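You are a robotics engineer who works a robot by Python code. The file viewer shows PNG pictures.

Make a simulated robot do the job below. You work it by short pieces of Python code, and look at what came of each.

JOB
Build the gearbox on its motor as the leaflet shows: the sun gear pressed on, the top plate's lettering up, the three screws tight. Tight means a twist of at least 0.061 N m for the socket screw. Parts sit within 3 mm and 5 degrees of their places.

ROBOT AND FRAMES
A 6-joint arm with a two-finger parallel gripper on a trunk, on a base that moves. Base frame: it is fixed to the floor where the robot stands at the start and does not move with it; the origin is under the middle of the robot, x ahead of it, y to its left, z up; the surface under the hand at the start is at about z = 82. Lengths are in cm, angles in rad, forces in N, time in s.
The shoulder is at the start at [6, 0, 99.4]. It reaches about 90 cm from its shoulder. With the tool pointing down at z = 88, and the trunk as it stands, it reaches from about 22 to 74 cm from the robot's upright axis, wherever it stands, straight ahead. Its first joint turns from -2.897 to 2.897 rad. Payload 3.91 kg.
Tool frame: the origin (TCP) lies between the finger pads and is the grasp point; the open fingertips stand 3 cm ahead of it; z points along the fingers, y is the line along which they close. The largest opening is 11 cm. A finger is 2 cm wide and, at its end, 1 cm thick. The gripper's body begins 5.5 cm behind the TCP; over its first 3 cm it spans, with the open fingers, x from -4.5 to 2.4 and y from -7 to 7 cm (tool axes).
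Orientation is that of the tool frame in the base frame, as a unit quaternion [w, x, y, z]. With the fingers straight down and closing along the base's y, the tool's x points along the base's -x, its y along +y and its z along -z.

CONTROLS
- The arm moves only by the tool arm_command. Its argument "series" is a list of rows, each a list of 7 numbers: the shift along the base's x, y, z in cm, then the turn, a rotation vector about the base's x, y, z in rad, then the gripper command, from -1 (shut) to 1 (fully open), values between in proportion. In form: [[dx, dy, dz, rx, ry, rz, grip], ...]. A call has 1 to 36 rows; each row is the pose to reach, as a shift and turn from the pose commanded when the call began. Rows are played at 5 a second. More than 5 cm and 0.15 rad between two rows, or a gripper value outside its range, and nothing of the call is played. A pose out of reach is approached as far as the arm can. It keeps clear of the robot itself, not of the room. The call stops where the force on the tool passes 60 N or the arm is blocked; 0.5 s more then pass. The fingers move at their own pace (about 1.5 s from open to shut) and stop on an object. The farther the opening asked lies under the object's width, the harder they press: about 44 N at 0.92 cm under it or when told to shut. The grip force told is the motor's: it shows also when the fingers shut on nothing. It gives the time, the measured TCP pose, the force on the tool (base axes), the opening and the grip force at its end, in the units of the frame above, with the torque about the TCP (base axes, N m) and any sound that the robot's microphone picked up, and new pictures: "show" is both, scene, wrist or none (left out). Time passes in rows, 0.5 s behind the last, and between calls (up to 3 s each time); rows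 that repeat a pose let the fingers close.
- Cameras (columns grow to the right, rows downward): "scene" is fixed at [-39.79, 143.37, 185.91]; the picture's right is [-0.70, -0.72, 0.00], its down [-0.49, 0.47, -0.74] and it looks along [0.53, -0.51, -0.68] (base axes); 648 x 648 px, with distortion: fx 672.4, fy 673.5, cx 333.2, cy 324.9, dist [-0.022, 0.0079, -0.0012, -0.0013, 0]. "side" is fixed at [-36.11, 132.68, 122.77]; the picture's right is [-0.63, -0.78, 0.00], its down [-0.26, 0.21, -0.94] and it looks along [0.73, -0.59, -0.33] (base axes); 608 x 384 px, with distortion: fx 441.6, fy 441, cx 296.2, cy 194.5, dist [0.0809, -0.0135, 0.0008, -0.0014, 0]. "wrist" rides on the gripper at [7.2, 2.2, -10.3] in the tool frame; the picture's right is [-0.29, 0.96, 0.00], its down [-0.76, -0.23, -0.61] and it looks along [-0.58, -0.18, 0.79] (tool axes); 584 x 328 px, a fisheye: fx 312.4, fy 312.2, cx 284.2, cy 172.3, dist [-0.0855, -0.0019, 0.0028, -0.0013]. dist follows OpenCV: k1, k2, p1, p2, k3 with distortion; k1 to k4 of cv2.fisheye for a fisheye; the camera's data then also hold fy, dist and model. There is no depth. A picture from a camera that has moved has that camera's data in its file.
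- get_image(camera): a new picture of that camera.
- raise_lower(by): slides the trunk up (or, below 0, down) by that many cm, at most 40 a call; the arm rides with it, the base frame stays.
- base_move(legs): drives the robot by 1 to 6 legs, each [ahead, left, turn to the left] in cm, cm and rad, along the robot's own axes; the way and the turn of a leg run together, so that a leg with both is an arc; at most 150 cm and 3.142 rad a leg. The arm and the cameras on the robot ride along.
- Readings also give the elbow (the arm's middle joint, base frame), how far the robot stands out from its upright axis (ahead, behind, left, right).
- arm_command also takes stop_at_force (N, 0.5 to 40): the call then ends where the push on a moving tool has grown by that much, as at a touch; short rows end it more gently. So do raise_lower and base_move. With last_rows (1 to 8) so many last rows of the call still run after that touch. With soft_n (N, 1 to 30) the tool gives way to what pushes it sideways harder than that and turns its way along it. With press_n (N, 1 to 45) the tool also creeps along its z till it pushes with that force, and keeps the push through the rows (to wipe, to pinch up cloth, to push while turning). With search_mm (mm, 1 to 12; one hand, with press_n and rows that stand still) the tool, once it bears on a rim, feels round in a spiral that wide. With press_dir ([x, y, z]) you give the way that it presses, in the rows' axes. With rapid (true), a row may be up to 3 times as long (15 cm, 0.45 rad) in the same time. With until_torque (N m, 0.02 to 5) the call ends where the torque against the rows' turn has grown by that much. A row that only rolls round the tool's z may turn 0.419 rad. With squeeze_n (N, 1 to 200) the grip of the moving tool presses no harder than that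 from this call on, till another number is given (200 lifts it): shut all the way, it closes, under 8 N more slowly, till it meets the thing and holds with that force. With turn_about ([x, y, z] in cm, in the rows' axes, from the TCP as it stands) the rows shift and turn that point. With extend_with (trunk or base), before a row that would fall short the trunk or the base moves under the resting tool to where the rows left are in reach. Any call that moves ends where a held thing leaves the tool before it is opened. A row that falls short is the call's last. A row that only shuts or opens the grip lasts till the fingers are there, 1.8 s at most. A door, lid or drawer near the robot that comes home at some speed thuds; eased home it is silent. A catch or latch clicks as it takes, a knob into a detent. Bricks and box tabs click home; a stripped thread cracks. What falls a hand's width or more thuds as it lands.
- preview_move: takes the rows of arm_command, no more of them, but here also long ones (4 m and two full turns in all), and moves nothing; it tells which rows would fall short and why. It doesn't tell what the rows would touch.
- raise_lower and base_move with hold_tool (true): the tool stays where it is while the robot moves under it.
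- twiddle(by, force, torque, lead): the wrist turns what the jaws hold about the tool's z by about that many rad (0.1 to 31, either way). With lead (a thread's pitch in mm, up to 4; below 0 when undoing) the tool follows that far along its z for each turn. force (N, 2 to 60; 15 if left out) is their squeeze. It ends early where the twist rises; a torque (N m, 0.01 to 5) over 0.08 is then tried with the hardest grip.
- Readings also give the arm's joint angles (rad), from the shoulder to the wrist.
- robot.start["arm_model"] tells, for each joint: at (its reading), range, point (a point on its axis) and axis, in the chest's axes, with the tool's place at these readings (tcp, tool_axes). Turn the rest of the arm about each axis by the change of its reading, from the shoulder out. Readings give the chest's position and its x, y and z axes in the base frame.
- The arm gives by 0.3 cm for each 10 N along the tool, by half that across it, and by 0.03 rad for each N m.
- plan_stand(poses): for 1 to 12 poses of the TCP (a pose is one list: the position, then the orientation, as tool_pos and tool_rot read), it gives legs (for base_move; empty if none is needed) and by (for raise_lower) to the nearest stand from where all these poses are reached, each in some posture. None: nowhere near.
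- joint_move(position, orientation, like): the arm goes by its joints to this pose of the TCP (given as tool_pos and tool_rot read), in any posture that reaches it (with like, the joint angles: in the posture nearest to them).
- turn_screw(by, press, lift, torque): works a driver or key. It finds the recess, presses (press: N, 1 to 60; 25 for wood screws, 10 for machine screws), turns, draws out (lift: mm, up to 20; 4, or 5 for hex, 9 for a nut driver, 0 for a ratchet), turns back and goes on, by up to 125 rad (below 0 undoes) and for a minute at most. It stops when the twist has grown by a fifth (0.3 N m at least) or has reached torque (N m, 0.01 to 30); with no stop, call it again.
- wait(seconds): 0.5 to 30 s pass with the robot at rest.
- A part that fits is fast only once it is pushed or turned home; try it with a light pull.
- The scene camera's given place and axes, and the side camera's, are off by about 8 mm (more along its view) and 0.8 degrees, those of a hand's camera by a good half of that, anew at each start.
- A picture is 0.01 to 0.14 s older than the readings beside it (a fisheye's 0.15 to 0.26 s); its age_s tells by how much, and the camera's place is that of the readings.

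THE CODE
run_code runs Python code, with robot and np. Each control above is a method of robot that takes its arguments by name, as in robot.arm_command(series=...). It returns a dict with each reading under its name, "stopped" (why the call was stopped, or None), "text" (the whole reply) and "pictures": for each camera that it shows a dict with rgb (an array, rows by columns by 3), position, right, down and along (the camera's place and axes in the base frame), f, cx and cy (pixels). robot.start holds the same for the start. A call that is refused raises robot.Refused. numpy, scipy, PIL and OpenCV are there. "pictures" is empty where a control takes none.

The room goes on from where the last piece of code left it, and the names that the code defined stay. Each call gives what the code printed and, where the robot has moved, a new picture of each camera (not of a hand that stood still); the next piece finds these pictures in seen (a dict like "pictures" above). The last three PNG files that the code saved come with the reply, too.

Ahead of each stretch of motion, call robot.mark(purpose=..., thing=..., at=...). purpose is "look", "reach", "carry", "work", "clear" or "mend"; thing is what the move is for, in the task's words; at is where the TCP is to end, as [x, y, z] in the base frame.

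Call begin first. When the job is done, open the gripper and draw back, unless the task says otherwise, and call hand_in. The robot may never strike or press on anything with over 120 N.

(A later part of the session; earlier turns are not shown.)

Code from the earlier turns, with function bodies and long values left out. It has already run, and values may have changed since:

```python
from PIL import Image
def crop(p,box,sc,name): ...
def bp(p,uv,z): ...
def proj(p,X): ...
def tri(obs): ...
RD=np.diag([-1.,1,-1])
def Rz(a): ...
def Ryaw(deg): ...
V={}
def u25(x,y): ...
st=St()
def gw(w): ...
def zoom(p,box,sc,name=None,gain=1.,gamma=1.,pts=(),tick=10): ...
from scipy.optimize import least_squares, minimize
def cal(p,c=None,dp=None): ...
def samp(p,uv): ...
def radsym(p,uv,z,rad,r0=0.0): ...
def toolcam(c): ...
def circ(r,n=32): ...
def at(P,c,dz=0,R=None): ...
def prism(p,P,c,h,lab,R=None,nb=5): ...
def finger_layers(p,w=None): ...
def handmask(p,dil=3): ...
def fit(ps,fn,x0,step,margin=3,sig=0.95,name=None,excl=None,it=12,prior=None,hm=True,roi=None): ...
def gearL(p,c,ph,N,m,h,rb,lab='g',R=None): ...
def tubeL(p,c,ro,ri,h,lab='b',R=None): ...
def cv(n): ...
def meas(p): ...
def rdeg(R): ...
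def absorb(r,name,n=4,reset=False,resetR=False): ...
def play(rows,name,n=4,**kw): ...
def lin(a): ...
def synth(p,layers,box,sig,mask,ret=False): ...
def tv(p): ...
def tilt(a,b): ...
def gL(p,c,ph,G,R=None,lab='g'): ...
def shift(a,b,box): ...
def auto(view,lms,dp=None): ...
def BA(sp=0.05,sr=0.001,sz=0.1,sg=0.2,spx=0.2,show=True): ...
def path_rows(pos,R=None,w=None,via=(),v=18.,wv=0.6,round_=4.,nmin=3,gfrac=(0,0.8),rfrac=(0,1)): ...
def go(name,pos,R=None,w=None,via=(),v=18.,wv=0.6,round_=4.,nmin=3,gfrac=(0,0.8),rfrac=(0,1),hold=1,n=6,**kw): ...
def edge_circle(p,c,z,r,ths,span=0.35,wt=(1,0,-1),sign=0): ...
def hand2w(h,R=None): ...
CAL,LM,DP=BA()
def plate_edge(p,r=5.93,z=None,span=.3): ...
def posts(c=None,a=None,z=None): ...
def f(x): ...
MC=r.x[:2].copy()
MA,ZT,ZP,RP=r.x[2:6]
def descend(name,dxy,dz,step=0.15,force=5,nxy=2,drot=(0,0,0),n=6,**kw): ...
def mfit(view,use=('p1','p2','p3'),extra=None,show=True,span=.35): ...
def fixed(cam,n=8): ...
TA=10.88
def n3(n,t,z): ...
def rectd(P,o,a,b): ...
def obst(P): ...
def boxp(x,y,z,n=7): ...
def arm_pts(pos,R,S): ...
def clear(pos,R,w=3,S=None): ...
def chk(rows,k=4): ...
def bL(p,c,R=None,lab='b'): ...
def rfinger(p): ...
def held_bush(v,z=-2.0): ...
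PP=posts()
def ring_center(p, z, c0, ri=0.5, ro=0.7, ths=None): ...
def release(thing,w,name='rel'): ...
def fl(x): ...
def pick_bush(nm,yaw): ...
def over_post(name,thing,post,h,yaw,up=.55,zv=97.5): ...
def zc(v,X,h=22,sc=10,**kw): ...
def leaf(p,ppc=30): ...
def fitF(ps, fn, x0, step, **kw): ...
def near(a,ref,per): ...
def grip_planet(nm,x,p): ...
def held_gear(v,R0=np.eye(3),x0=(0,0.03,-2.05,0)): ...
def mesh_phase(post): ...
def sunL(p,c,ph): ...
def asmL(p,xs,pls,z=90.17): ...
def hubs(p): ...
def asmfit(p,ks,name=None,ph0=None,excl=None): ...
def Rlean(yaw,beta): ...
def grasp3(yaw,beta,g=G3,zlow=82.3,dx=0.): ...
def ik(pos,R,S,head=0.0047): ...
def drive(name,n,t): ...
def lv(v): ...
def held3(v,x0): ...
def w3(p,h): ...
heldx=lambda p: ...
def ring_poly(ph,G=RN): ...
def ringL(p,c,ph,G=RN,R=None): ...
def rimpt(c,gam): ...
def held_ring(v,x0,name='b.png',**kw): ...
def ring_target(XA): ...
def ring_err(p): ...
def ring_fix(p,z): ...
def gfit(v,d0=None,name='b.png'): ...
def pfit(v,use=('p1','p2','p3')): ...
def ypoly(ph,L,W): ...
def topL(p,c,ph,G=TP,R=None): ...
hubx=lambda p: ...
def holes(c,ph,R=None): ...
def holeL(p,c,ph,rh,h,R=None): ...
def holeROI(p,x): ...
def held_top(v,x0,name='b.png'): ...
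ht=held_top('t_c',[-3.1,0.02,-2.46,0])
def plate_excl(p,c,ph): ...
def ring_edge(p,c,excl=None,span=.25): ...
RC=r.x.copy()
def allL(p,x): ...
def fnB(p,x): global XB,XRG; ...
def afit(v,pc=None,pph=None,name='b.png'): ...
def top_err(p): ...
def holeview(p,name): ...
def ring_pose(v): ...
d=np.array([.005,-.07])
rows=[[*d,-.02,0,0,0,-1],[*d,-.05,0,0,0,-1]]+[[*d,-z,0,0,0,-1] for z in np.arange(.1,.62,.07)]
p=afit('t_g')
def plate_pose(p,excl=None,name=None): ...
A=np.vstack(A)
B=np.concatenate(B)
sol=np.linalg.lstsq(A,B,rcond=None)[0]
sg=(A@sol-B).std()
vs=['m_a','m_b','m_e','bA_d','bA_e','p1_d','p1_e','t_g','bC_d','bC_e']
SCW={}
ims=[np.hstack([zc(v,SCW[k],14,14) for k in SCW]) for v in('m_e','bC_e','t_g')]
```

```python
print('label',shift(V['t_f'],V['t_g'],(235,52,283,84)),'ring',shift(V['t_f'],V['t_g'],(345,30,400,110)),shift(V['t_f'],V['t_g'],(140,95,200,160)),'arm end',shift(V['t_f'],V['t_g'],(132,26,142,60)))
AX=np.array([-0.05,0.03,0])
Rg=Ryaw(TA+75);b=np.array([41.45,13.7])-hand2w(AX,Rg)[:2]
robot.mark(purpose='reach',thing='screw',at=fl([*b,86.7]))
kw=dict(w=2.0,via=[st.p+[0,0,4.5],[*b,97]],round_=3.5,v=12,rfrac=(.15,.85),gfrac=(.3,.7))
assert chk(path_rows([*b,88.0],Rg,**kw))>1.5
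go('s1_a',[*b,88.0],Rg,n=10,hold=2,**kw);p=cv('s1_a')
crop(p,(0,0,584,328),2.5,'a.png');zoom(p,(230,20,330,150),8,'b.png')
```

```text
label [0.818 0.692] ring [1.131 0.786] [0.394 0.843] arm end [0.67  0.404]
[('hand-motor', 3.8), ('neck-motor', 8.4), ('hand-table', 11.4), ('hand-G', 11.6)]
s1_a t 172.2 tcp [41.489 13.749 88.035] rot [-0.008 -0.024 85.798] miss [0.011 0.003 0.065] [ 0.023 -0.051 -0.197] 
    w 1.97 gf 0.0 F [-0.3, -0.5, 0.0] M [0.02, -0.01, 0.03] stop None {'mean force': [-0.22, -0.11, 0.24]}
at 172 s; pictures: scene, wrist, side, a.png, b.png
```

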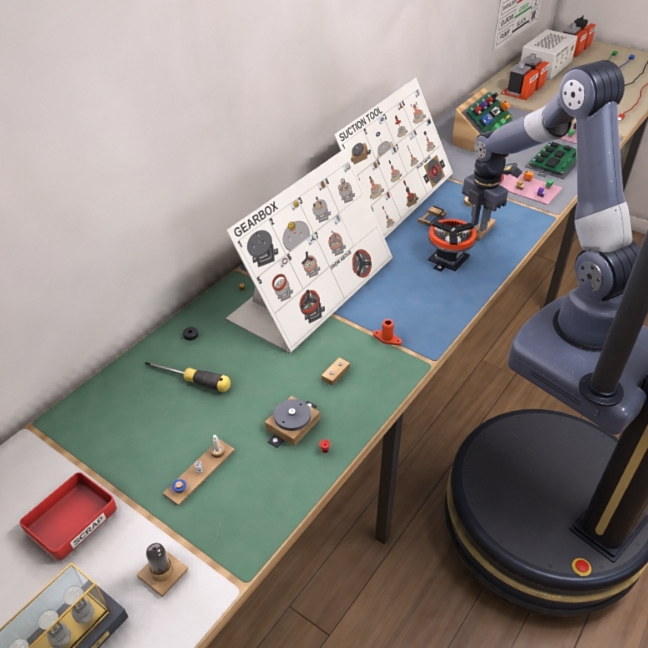

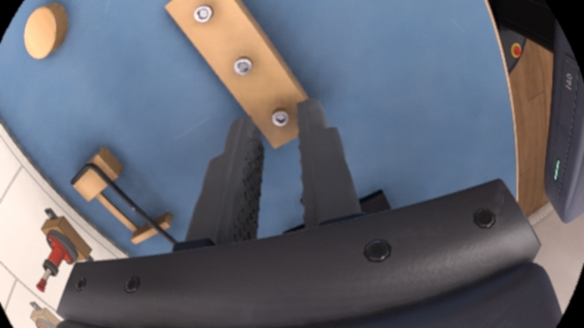

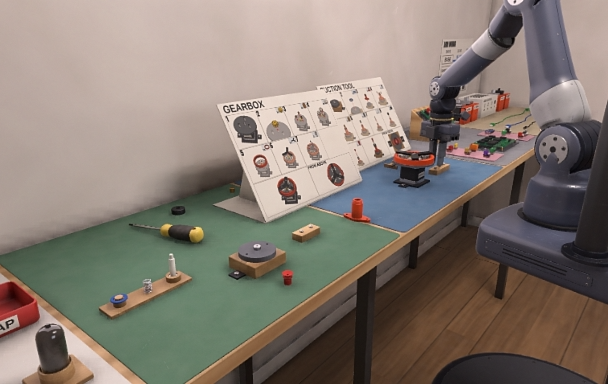

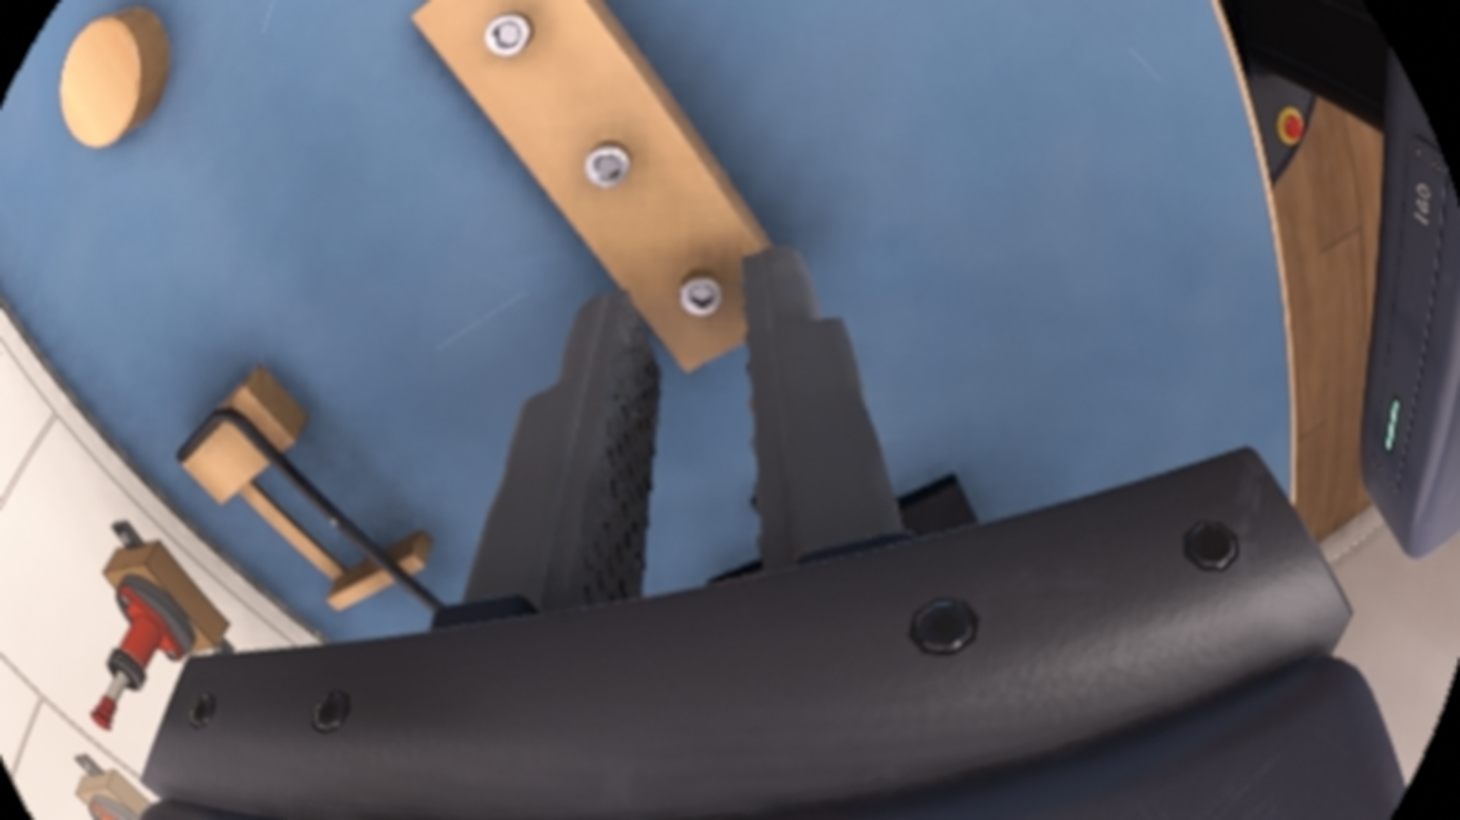

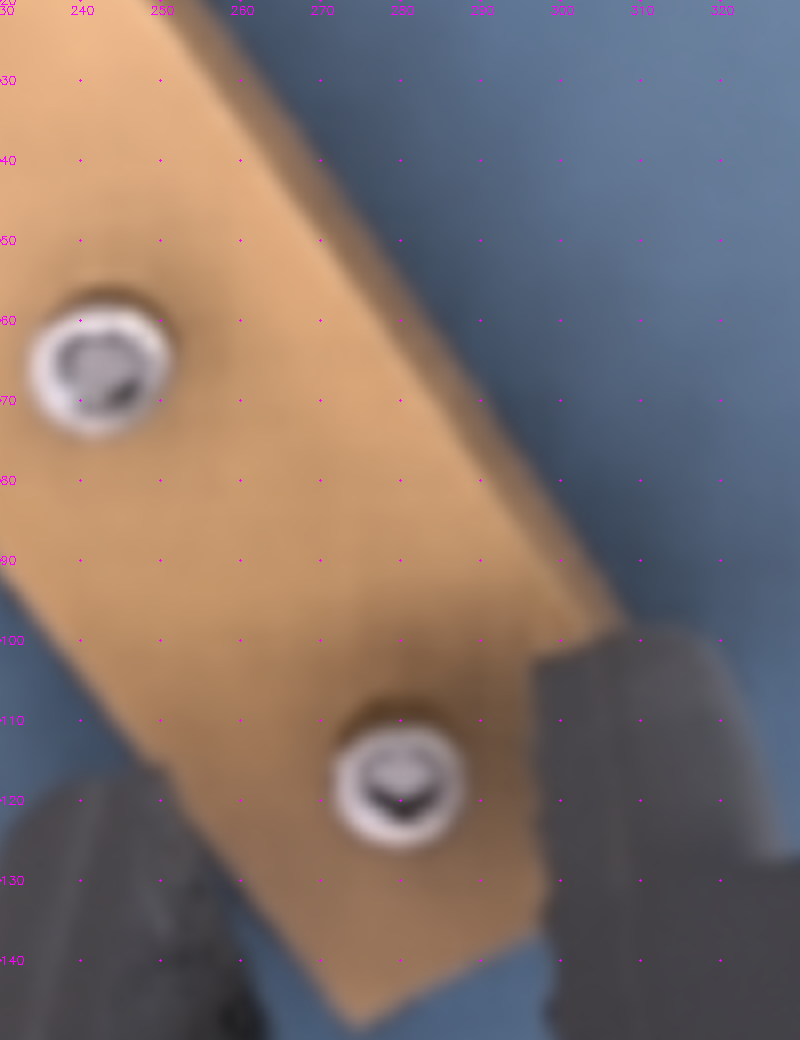

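```python
def headL(p,c,ro=.39,h=.4,R=None,lab='k'): return prism(p,circ(ro),c,h,lab,R,nb=1)+[(lab+'h',at(circ(.245),c,0,R))]
def row3(x): return [np.array([x[0]+k*x[4]*np.sin(x[3]),x[1]-k*x[4]*np.cos(x[3]),x[2]]) for k in range(3)]
def rowL(p,x): return sum([headL(p,c,x[5],x[6],lab='k%d'%i) for i,c in enumerate(row3(x))],[])
def head_edge(p,c,z,r=.39,ths=None):
    c=np.array(c[:2],float)
    for it in range(3):
        pts=[]
        for th in (np.radians(np.arange(0,360,10)) if ths is None else ths):
            rs=np.linspace(r-.1,r+.16,40);uv=proj(p,np.c_[c[0]+rs*np.cos(th),c[1]+rs*np.sin(th),rs*0+z]);v=lin(samp(p,uv))[:,2]
            i0=v[:25].argmax();m=(v[i0]+v[-5:].min())/2;j=i0+np.argmax(v[i0:]<m)
            if j>i0: pts.append(uv[j-1]+(v[j-1]-m)/(v[j-1]-v[j])*(uv[j]-uv[j-1]))
        P=bp(p,np.array(pts),z)[:,:2];q=least_squares(lambda x:np.linalg.norm(P-x[:2],axis=1)-x[2],[*c,r],loss='cauchy',f_scale=.01);c=q.x[:2]
    return np.r_[c,z],q.x[2],np.median(np.abs(q.fun))
p=cv('s1_a')
for z in(83.9,84.0,84.1):
    H=[head_edge(p,bp(p,u,z),z) for u in((279.8,118.2),(242.4,66.3),(203,14))];print(z,[h[0][:2] for h in H],[round(h[1],3) for h in H],np.linalg.norm(H[0][0]-H[1][0]),np.linalg.norm(H[2][0]-H[1][0]))
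x,e=fit([cv(v) for v in('s1_a','m_e','t_g','p1_e','m_a')],rowL,[41.45,13.7,84,MA,3,.39,.4],[.015,.015,.02,.004,.01,.012,.03],it=24,margin=2);print(x,e)
print('holder corner',tri([(cv('s1_a'),(274.8,149.2)),(cv('m_a'),u25(419,194.5))]),tri([(cv('s1_a'),u25(412,17)),(cv('m_a'),u25(250.5,281))]))
```

```text
83.9 [array([41.523, 13.891]), array([42.129, 10.702]), array([42.76 ,  7.522])] [np.float64(0.396), np.float64(0.397), np.float64(0.392)] 3.246166117108335 3.2420492740960998
84.0 [array([41.503, 13.844]), array([42.105, 10.678]), array([42.731,  7.521])] [np.float64(0.393), np.float64(0.394), np.float64(0.389)] 3.222612760266587 3.218119906703884
84.1 [array([41.484, 13.796]), array([42.081, 10.654]), array([42.702,  7.52 ])] [np.float64(0.39), np.float64(0.391), np.float64(0.386)] 3.19862732960222 3.1947921839890387
[41.451 13.834 84.042  0.198  3.217  0.421  0.491] 11.578354801454978
holder corner (array([42.389, 15.621, 83.641]), [array([ 1.9, -1. ]), array([0.2, 1.2])]) (array([44.36 ,  6.259, 83.593]), [array([-0.4,  0.2]), array([-0. , -0.2])])
at 172 s; pictures: none, as the robot has not moved
```

```python
ZS=84.08
for k,u in dict(sc1=(279.8,118.2),sc2=(242.4,66.3),sc3=(203,14)).items(): SCW[k]=head_edge(p,bp(p,u,ZS),ZS)[0]
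HZ=-2.6
tgt=SCW['sc1']-hand2w(AX+[0,0,HZ])+(st.p-p['tp'])
go('s1_b',tgt,w=1.5,v=4,n=10,hold=1,stop_at_force=4)
def screws_in_hand(v,ks):
    p=tv(v);q=cv(v);g=[RD@q['tR'].T@(SCW[k]-q['tp']) for k in ks];z=g[0][2]
    for it in range(2):
        H=[head_edge(p,bp(p,proj(p,a),z),z) for a in g];g=[h[0] for h in H]
        if len(ks)>1:
            sc=np.linalg.norm(SCW[ks[0]]-SCW[ks[-1]])/np.linalg.norm(g[0]-g[-1]);z=p['position'][2]-(p['position'][2]-z)*sc
    h=bp(p,proj(p,g[0]),z);print(v,'screw in hand',h,[round(a[1],3) for a in H]);return h
h=screws_in_hand('s1_b',['sc1','sc2','sc3']);zoom(V['s1_b'],(230,60,330,170),8,'b.png')
```

```text
s1_b t 173.6 tcp [41.538 13.802 86.672] rot [-0.004 -0.001 85.797] miss [ 0.041 -0.105  0.012] [-0.014  0.012 -0.121] 
    w 1.64 gf 0.1 F [-0.7, -0.3, 0.3] M [-0.02, 0.01, 0.03] stop None {}
s1_b screw in hand [-0.081  0.031 -2.607] [np.float64(0.39), np.float64(0.381), np.float64(0.381)]
at 174 s; pictures: scene, wrist, side, b.png
```

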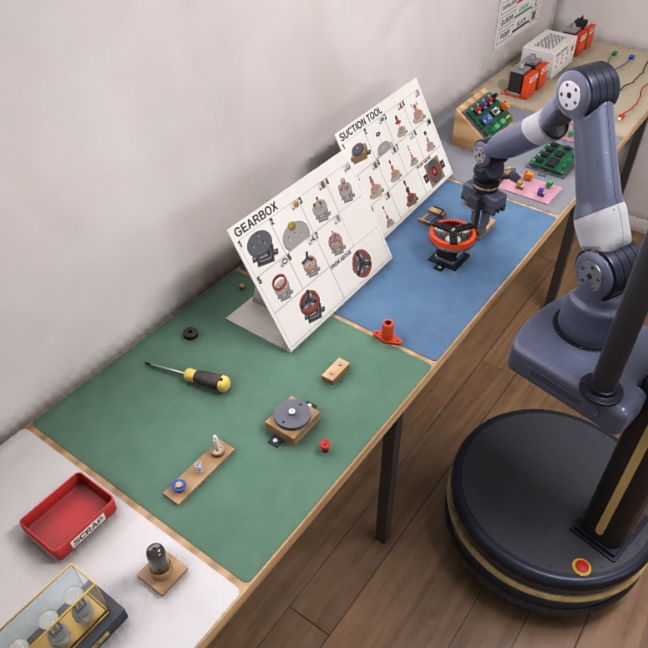

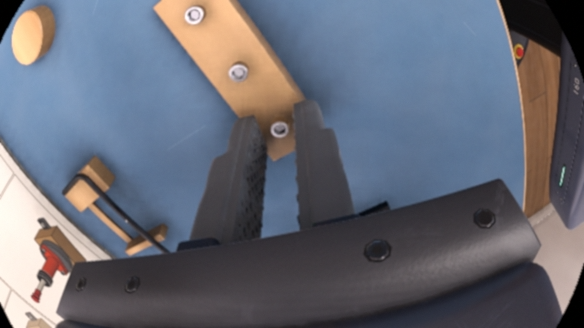

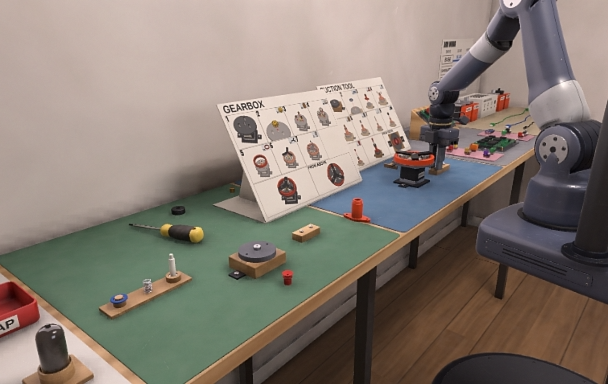

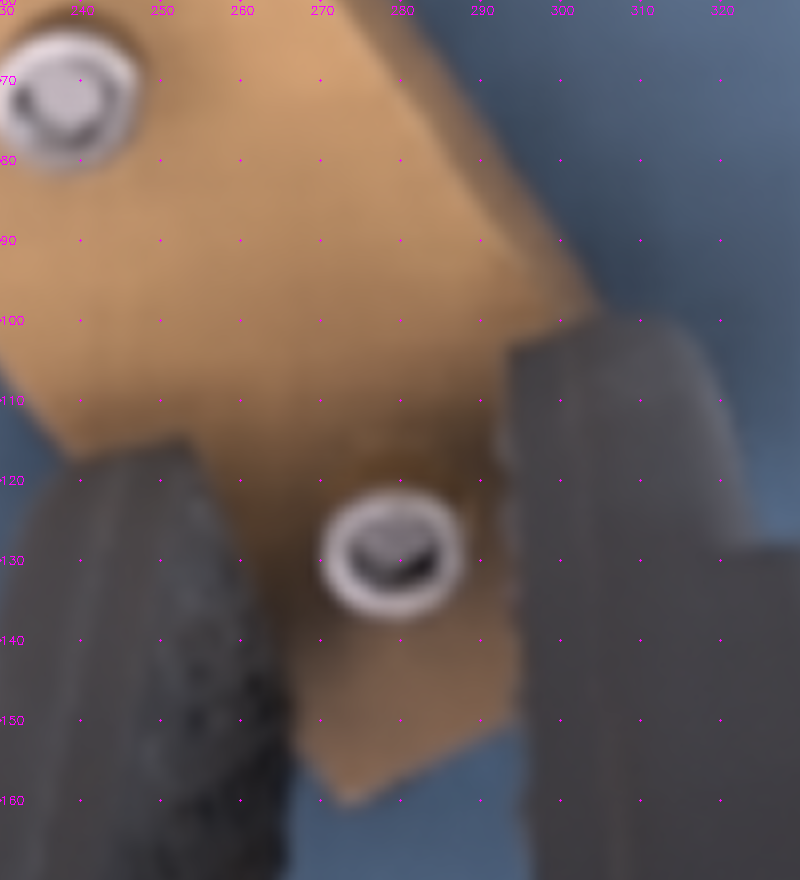

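```python
p=play([[0,0,-.03,0,0,0,-1]]*2,'s1_c',n=10,squeeze_n=15);assert .6<p['r']['width']<.9
hs1=h+[0,0,.03];ZPL=ZT+.38
tgt=np.r_[PP['p3'][:2],ZPL+2.3]-hand2w(hs1)
robot.mark(purpose='carry',thing='screw',at=fl(tgt-[0,0,1]))
kw=dict(via=[st.p+[0,0,11.5],[*tgt[:2],98.2]],round_=3,v=13)
p=go('s1_d',tgt,n=12,hold=2,**kw)
Image.fromarray(np.hstack([zoom(V[k],(255,95,305,150),12,gamma=.7) for k in('s1_c','s1_d')])).save('b.png')
zoom(p,(130,0,430,200),4.5,'a.png',tick=20,gamma=.7,pts=proj(cal(p),[[*PP[k][:2],ZPL] for k in PP]))
D4=fixed('side',10);u=proj(D4,st.p+hand2w(hs1)).astype(int);zoom(D4,(u[0]-25,u[1]-15,u[0]+25,u[1]+25),20,'c.png',tick=0,pts=proj(D4,[st.p+hand2w(hs1)-[0,0,z] for z in(0,.5,1,1.5,2)]))
```

```text
s1_c t 174.8 tcp [41.512 13.849 86.644] rot [ 0.015  0.028 85.77 ] miss [-0.038  0.052  0.009] [-0.022  0.082 -0.137] 
    w 0.73 gf 35.2 F [0.6, 0.4, 0.3] M [-0.03, 0.0, 0.02] stop None {}
s1_d t 178.8 tcp [38.586 29.008 95.757] rot [ 0.026  0.029 85.779] miss [ 0.1    0.012 -0.052] [ 0.003  0.068 -0.061] 
    w 0.72 gf 34.8 F [-0.7, -0.9, 0.0] M [0.01, 0.0, -0.04] stop None {'mean force': [0.09, 0.08, 0.01]}
at 179 s; pictures: scene, wrist, side, b.png, a.png, c.png
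```

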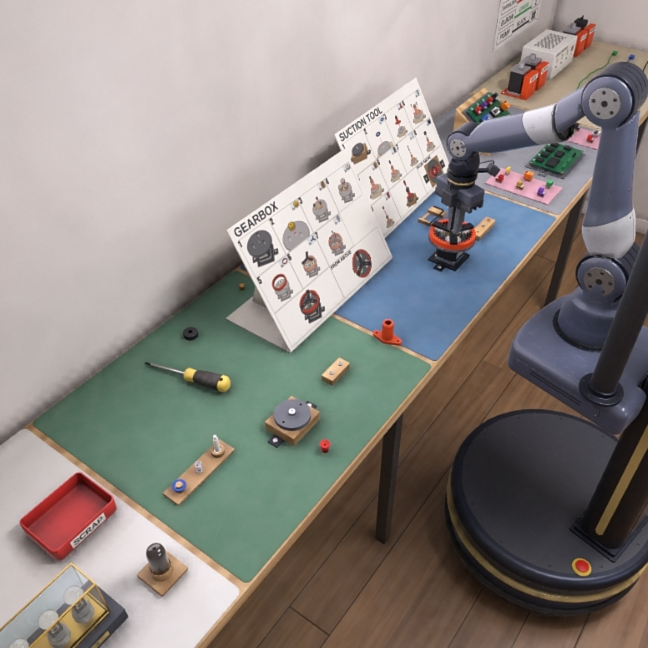

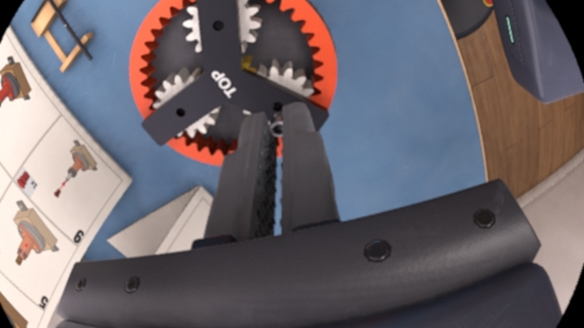

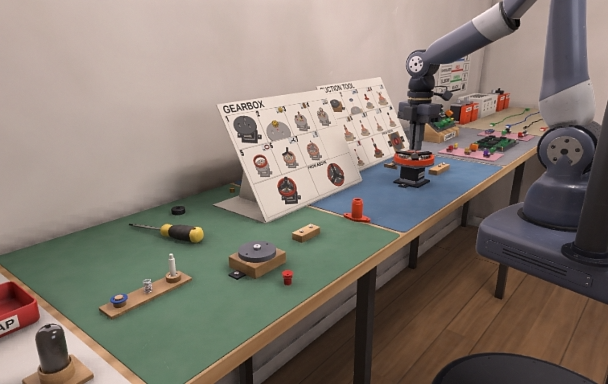

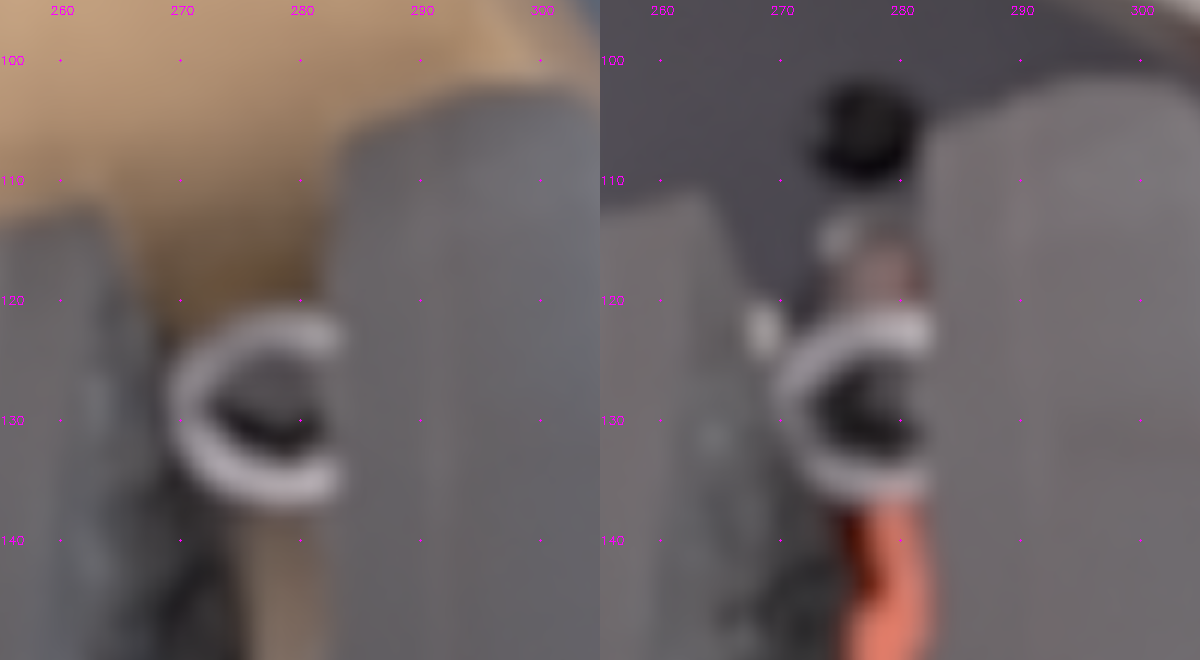

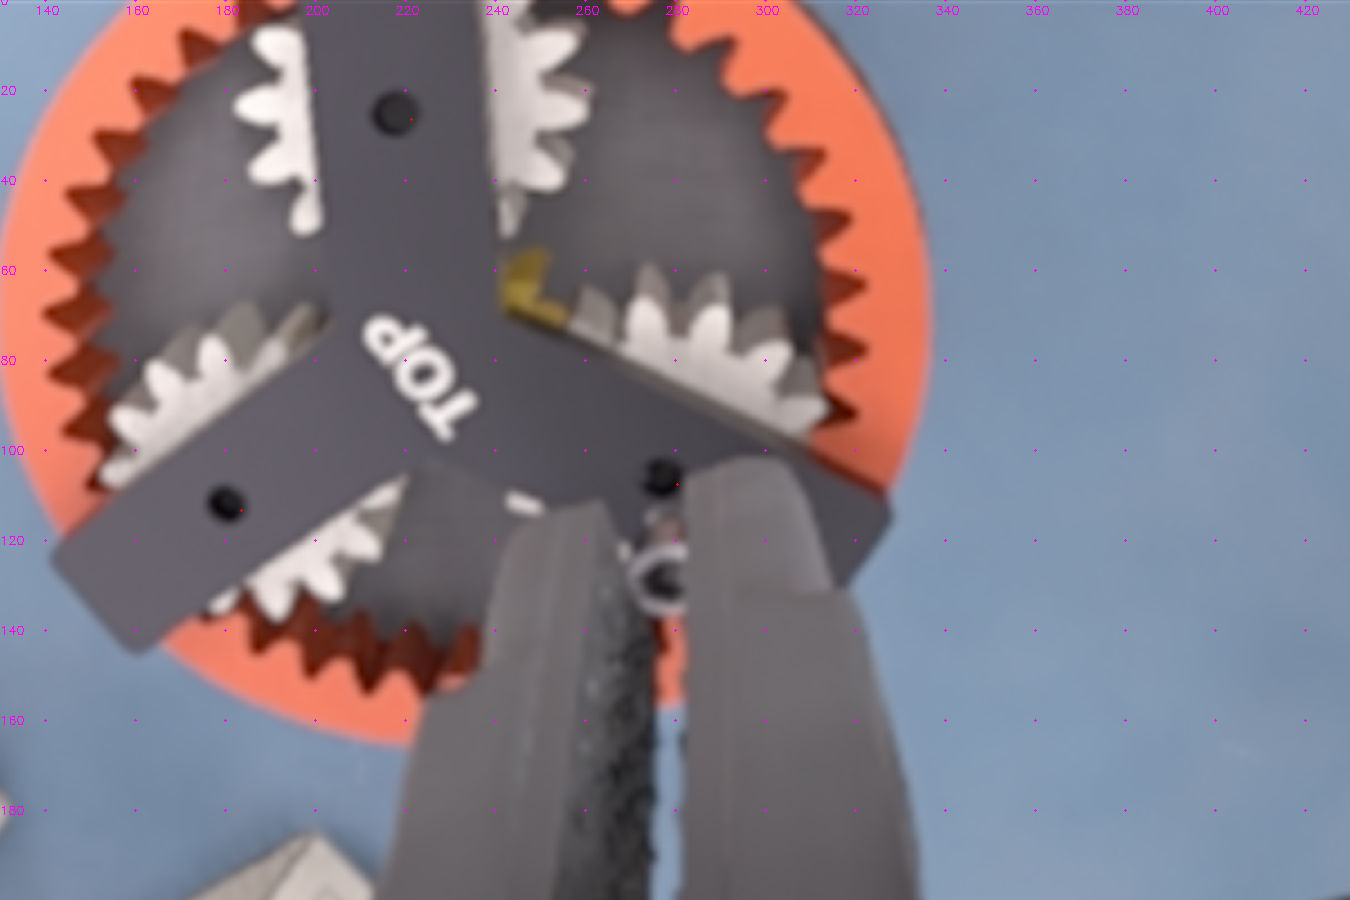

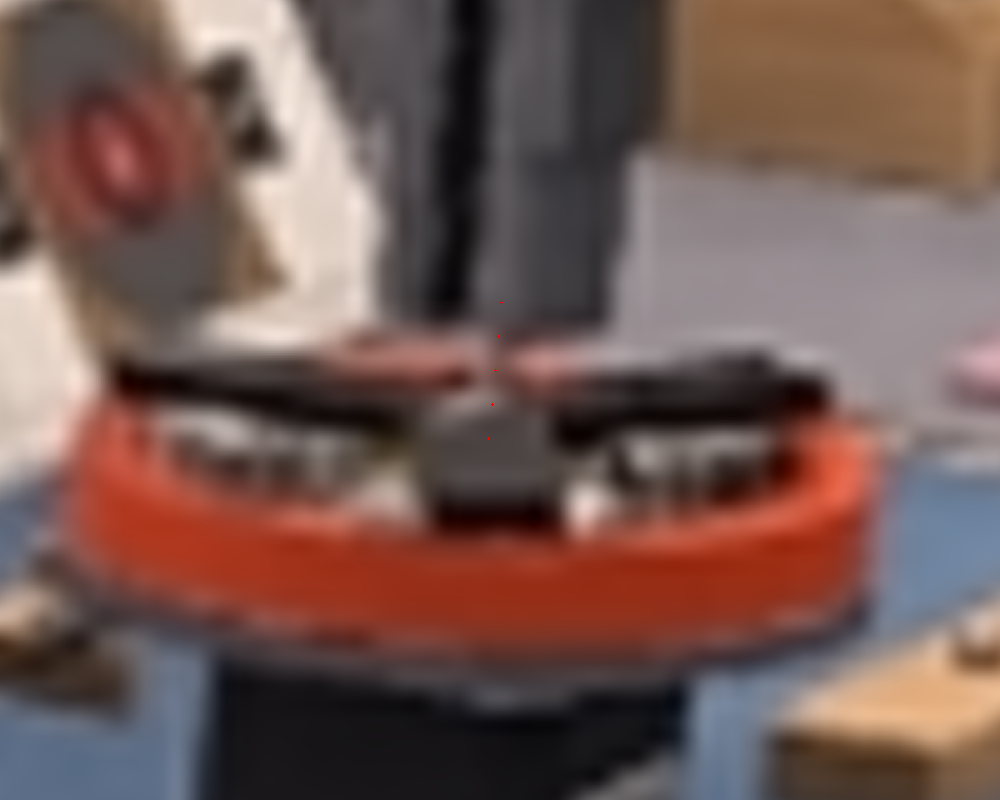

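```python
def hole_c(p,u,z=None,r=.275):
    z=ZPL if z is None else z;c=bp(p,u,z)[:2];hm=handmask(p,2)
    for it in range(4):
        pts=[]
        for th in np.radians(np.arange(0,360,10)):
            rs=np.linspace(r+.17,r-.14,40);uv=proj(p,np.c_[c[0]+rs*np.cos(th),c[1]+rs*np.sin(th),rs*0+z])
            if uv[:,1].min()<0 or hm[uv[:,1].astype(int),uv[:,0].astype(int)].any(): continue
            v=lin(samp(p,uv)).mean(1);o=v[:5].mean();dv=np.abs(v-o)
            if dv.max()<.2*o: continue
            j=np.argmax(dv>dv.max()/2);m=dv.max()/2
            if j>0: pts.append(uv[j-1]+(m-dv[j-1])/(dv[j]-dv[j-1])*(uv[j]-uv[j-1]))
        P=bp(p,np.array(pts),z)[:,:2];q=least_squares(lambda x:np.r_[np.linalg.norm(P-x[:2],axis=1)-x[2],(x[2]-r)*.5],[*c,r],loss='cauchy',f_scale=.012);c=q.x[:2]
    return proj(p,[*c,z]),q.x[2]
def rfit(v):
    d=np.zeros(3)
    for it in range(2):
        p=cal(V[v],dp=np.r_[d,0,0,0]);e=ring_edge(p,RC[:2],plate_excl(p,[*MC,ZPL],MA),span=.35 if it==0 else .22)
        d=least_squares(lambda d:np.r_[(np.linalg.norm(bp(cal(V[v],dp=np.r_[d,0,0,0]),e,90.15)[:,:2]-RC[:2],axis=1)-RC[2])/.02,d/.1],d,loss='cauchy' if it else 'soft_l1').x
    DP[v]=np.r_[d,0,0,0];return cv(v)
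def screw_err(v,post,hs,ks=('p1','p2','p3')):
    p=rfit(v);s=p['tp']+hand2w(hs,p['tR'])-[*PP[post][:2],ZPL];print(v,'ring dp',DP[v][:3],'head - post',s,'rot',rdeg(p['tR']))
    for k in ks:
        try:
            u,r_=hole_c(p,proj(p,[*PP[k][:2],ZPL]));print('    hole',k,(bp(p,u,ZPL)-PP[k])[:2],round(r_,3))
        except Exception as ex: print('    hole',k,'not seen')
    return s
s=screw_err('s1_d','p3',hs1)
q=tv('s1_d')
for Ls in(1.2,1.3,1.4,1.5,1.6): print(Ls,proj(q,at(circ(.22),hs1,-Ls)).min(0))
print(proj(q,at(circ(.39),hs1)).min(0),proj(q,at(circ(.39),hs1)).max(0))
hs1=bp(q,(278.1,129.0),hs1[2]);print(hs1);s=screw_err('s1_d','p3',hs1,())
go('s1_e',st.p+[-s[0]*.9,-s[1]*.8,1.7-s[2]],v=3,n=10,hold=1)
s=screw_err('s1_e','p3',hs1,('p1','p2'))
zoom(V['s1_e'],(255,95,305,150),12,'b.png',gamma=.7,pts=proj(q,at(circ(.39),hs1)))
```

```text
s1_d ring dp [-0.136  0.13   0.012] head - post [-0.095  0.135  2.29 ] rot [ 0.026  0.029 85.779]
    hole p1 [ 0.011 -0.01 ] 0.278
    hole p2 [ 0.003 -0.01 ] 0.278
    hole p3 [-0.006  0.018] 0.286
1.2 [275.008 113.471]
1.3 [275.062 112.551]
1.4 [275.115 111.643]
1.5 [275.167 110.746]
1.6 [275.22  109.859]
[270.511 122.099] [287.97  137.185]
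[-0.131 -0.006 -2.577]
s1_d ring dp [-0.136  0.13   0.012] head - post [-0.062  0.081  2.29 ] rot [ 0.026  0.029 85.779]
s1_e t 179.9 tcp [38.609 28.932 95.125] rot [ 0.007  0.056 85.756] miss [-0.017 -0.02  -0.132] [-0.068  0.056 -0.092] 
    w 0.72 gf 35.0 F [0.4, 0.3, 0.2] M [-0.02, 0.02, 0.02] stop None {}
s1_e ring dp [-0.037  0.101 -0.002] head - post [ 0.06  -0.025  1.645] rot [ 0.007  0.056 85.756]
    hole p1 [ 0.016 -0.012] 0.282
    hole p2 [ 0.012 -0.002] 0.281
at 180 s; pictures: scene, wrist, side, b.png
```

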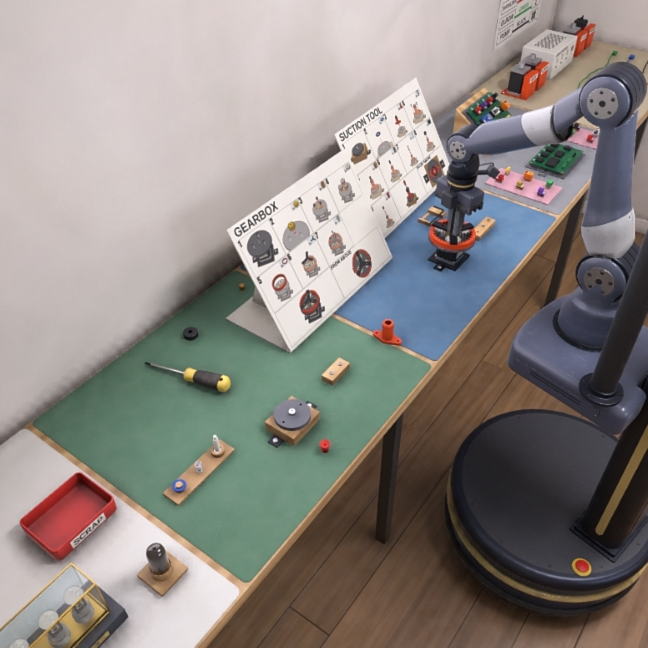

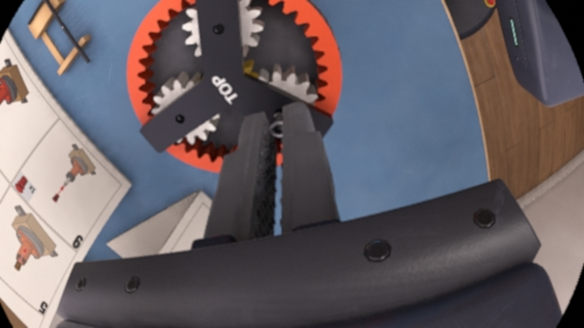

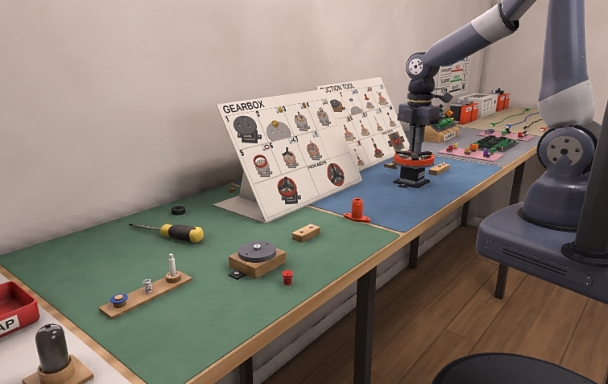

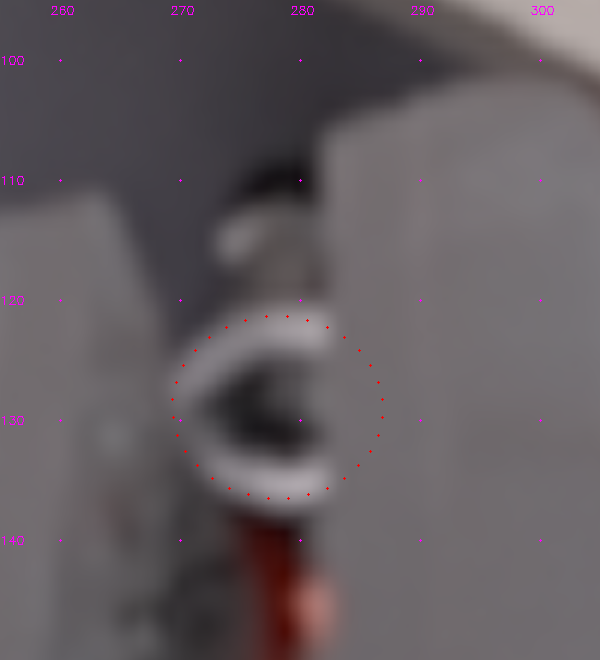

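```python
hs1=bp(q,(278.1,129.0),-2.6)
d=np.array([-.055,.01])
rows=[[*d,-.02,0,0,0,-1],[*d,-.08,0,0,0,-1]]+[[*d,-z,0,0,0,-1] for z in np.arange(.16,1.2,.08)]
play(rows,'s1_f',n=10,stop_at_force=2.5);print(st.r['text'])
s=screw_err('s1_f','p3',hs1,('p1','p2'))
zoom(V['s1_f'],(255,95,305,150),12,'b.png',gamma=.7,pts=proj(q,at(circ(.39),hs1)))
```

```text
s1_f t 183.1 tcp [38.653 29.057 94.315] rot [ 0.021  0.026 85.762] miss [0.094 0.11  0.277] [ 0.026  0.005 -0.039] 
    w 0.72 gf 34.7 F [0.9, 0.8, -1.7] M [0.05, -0.02, -0.02] stop stopped in row 13: the force on the tool changed by as much as was asked; the commanded pose now lies on the row's line, as far along as the tool got {'stopped in row 13': "the force on the tool changed by as much as was asked; the commanded pose now lies on the row's line, as far along as the tool got"}
clock: 183.1
tool_pos: [38.63, 29.15, 94.39]
tool_rot: [0.0, -0.68, 0.733, 0.0]
force: [0.9, 0.8, -1.7]
moment: [0.05, -0.02, -0.02]
width: 0.72
grip_force: 34.7
joint angles: [-0.145, 0.36, 0.0, 1.745, 0.002, 1.037, -1.358]
elbow: [11.49, 25.27, 134.6]
joints allow a turn about the tool's z of: [4.363, -1.571]
trunk travel left (down, up): [-43.4, 15.6]
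robot x, y, heading: [-4.41, 23.9, -0.006]
stands out: [48.8, 29.6, 29.6, 29.6]
chest position: [-4.34, 23.89, 99.4]
chest axes: [[1.0, -0.0047, -0.0006], [0.0047, 1.0, -0.0007], [0.0006, 0.0006, 1.0]]
stopped in row 13: the force on the tool changed by as much as was asked; the commanded pose now lies on the row's line, as far along as the tool got
s1_f ring dp [-0.095  0.051 -0.038] head - post [0.05  0.063 0.776] rot [ 0.021  0.026 85.762]
    hole p1 [ 0.013 -0.005] 0.281
    hole p2 [0.009 0.003] 0.279
at 183 s; pictures: scene, wrist, side, b.png
```

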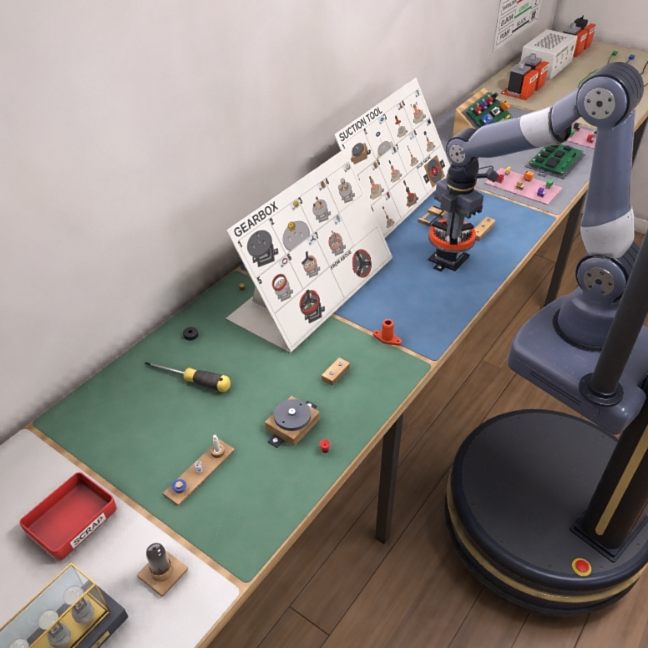

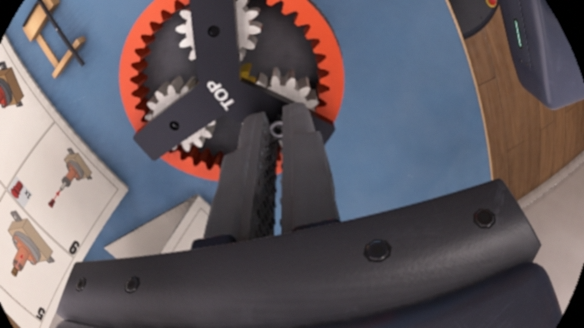

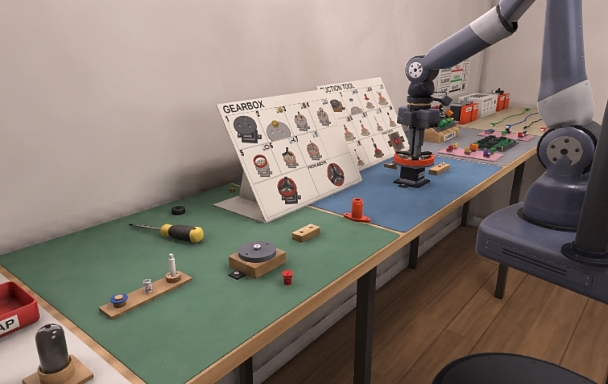

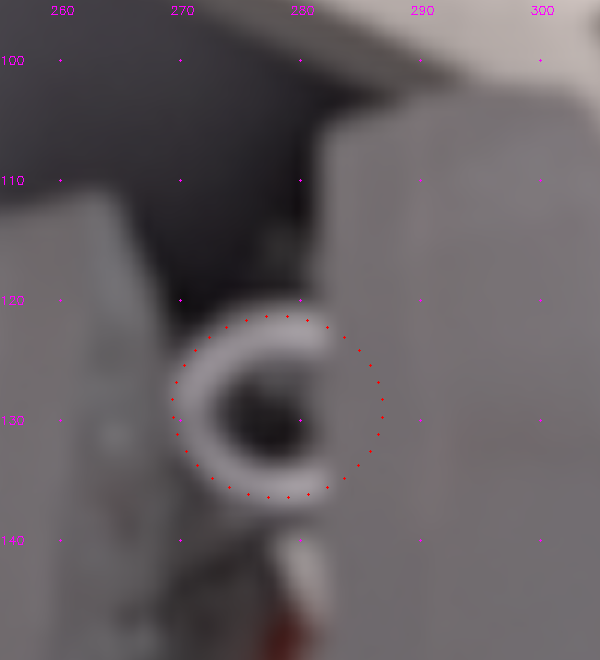

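```python
robot.mark(purpose='work',thing='screw',at=fl(st.p-[0,0,.2]))
r=robot.twiddle(by=12.6,force=15,lead=0.75);print(r['text'])
st.g=gw(r['width']);absorb(r,'s1_g',10,reset=True,resetR=True)
s=screw_err('s1_g','p3',hs1,('p1','p2'));p=cv('s1_g')
zoom(p,(130,0,430,200),4.5,'a.png',tick=20,gamma=.7)
zoom(p,(255,95,305,150),12,'b.png',gamma=.7,pts=proj(p,at(circ(.39),[*PP['p3'][:2],ZPL+.776-.15])))
```

```text
clock: 206.9
tool_pos: [38.67, 28.95, 94.12]
tool_rot: [-0.004, 0.75, 0.662, 0.003]
force: [1.2, -0.4, -0.5]
mean force: [0.31, 0.3, -0.92]
moment: [0.03, 0.0, 0.0]
width: 1.36
grip_force: 0.1
joint angles: [-0.138, 0.361, 0.0, 1.749, 0.01, 1.031, 1.822]
elbow: [11.31, 25.09, 134.54]
trunk travel left (down, up): [-43.4, 15.6]
robot x, y, heading: [-4.41, 23.9, -0.006]
stands out: [48.9, 29.6, 29.6, 29.6]
chest position: [-4.36, 23.88, 99.4]
chest axes: [[1.0, -0.0047, -0.0005], [0.0047, 1.0, -0.0006], [0.0005, 0.0006, 1.0]]
fingers rolled: 12.601
strokes: 5
s1_g t 206.9 tcp [38.638 28.847 94.119] rot [  0.346   0.467 -97.069] miss [-0.014 -0.21  -0.196] [  0.132  -0.779 177.156] 
    w 1.36 gf 0.1 F [1.2, -0.4, -0.5] M [0.03, 0.0, 0.0] stop None {'mean force': [0.31, 0.3, -0.92], 'fingers rolled': 12.601, 'strokes': 5}
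s1_g ring dp [-0.133  0.096 -0.102] head - post [0.001 0.161 0.517] rot [  0.346   0.467 -97.069]
    hole p1 [0.016 0.004] 0.284
    hole p2 not seen
at 207 s; pictures: scene, wrist, side, a.png, b.png
```

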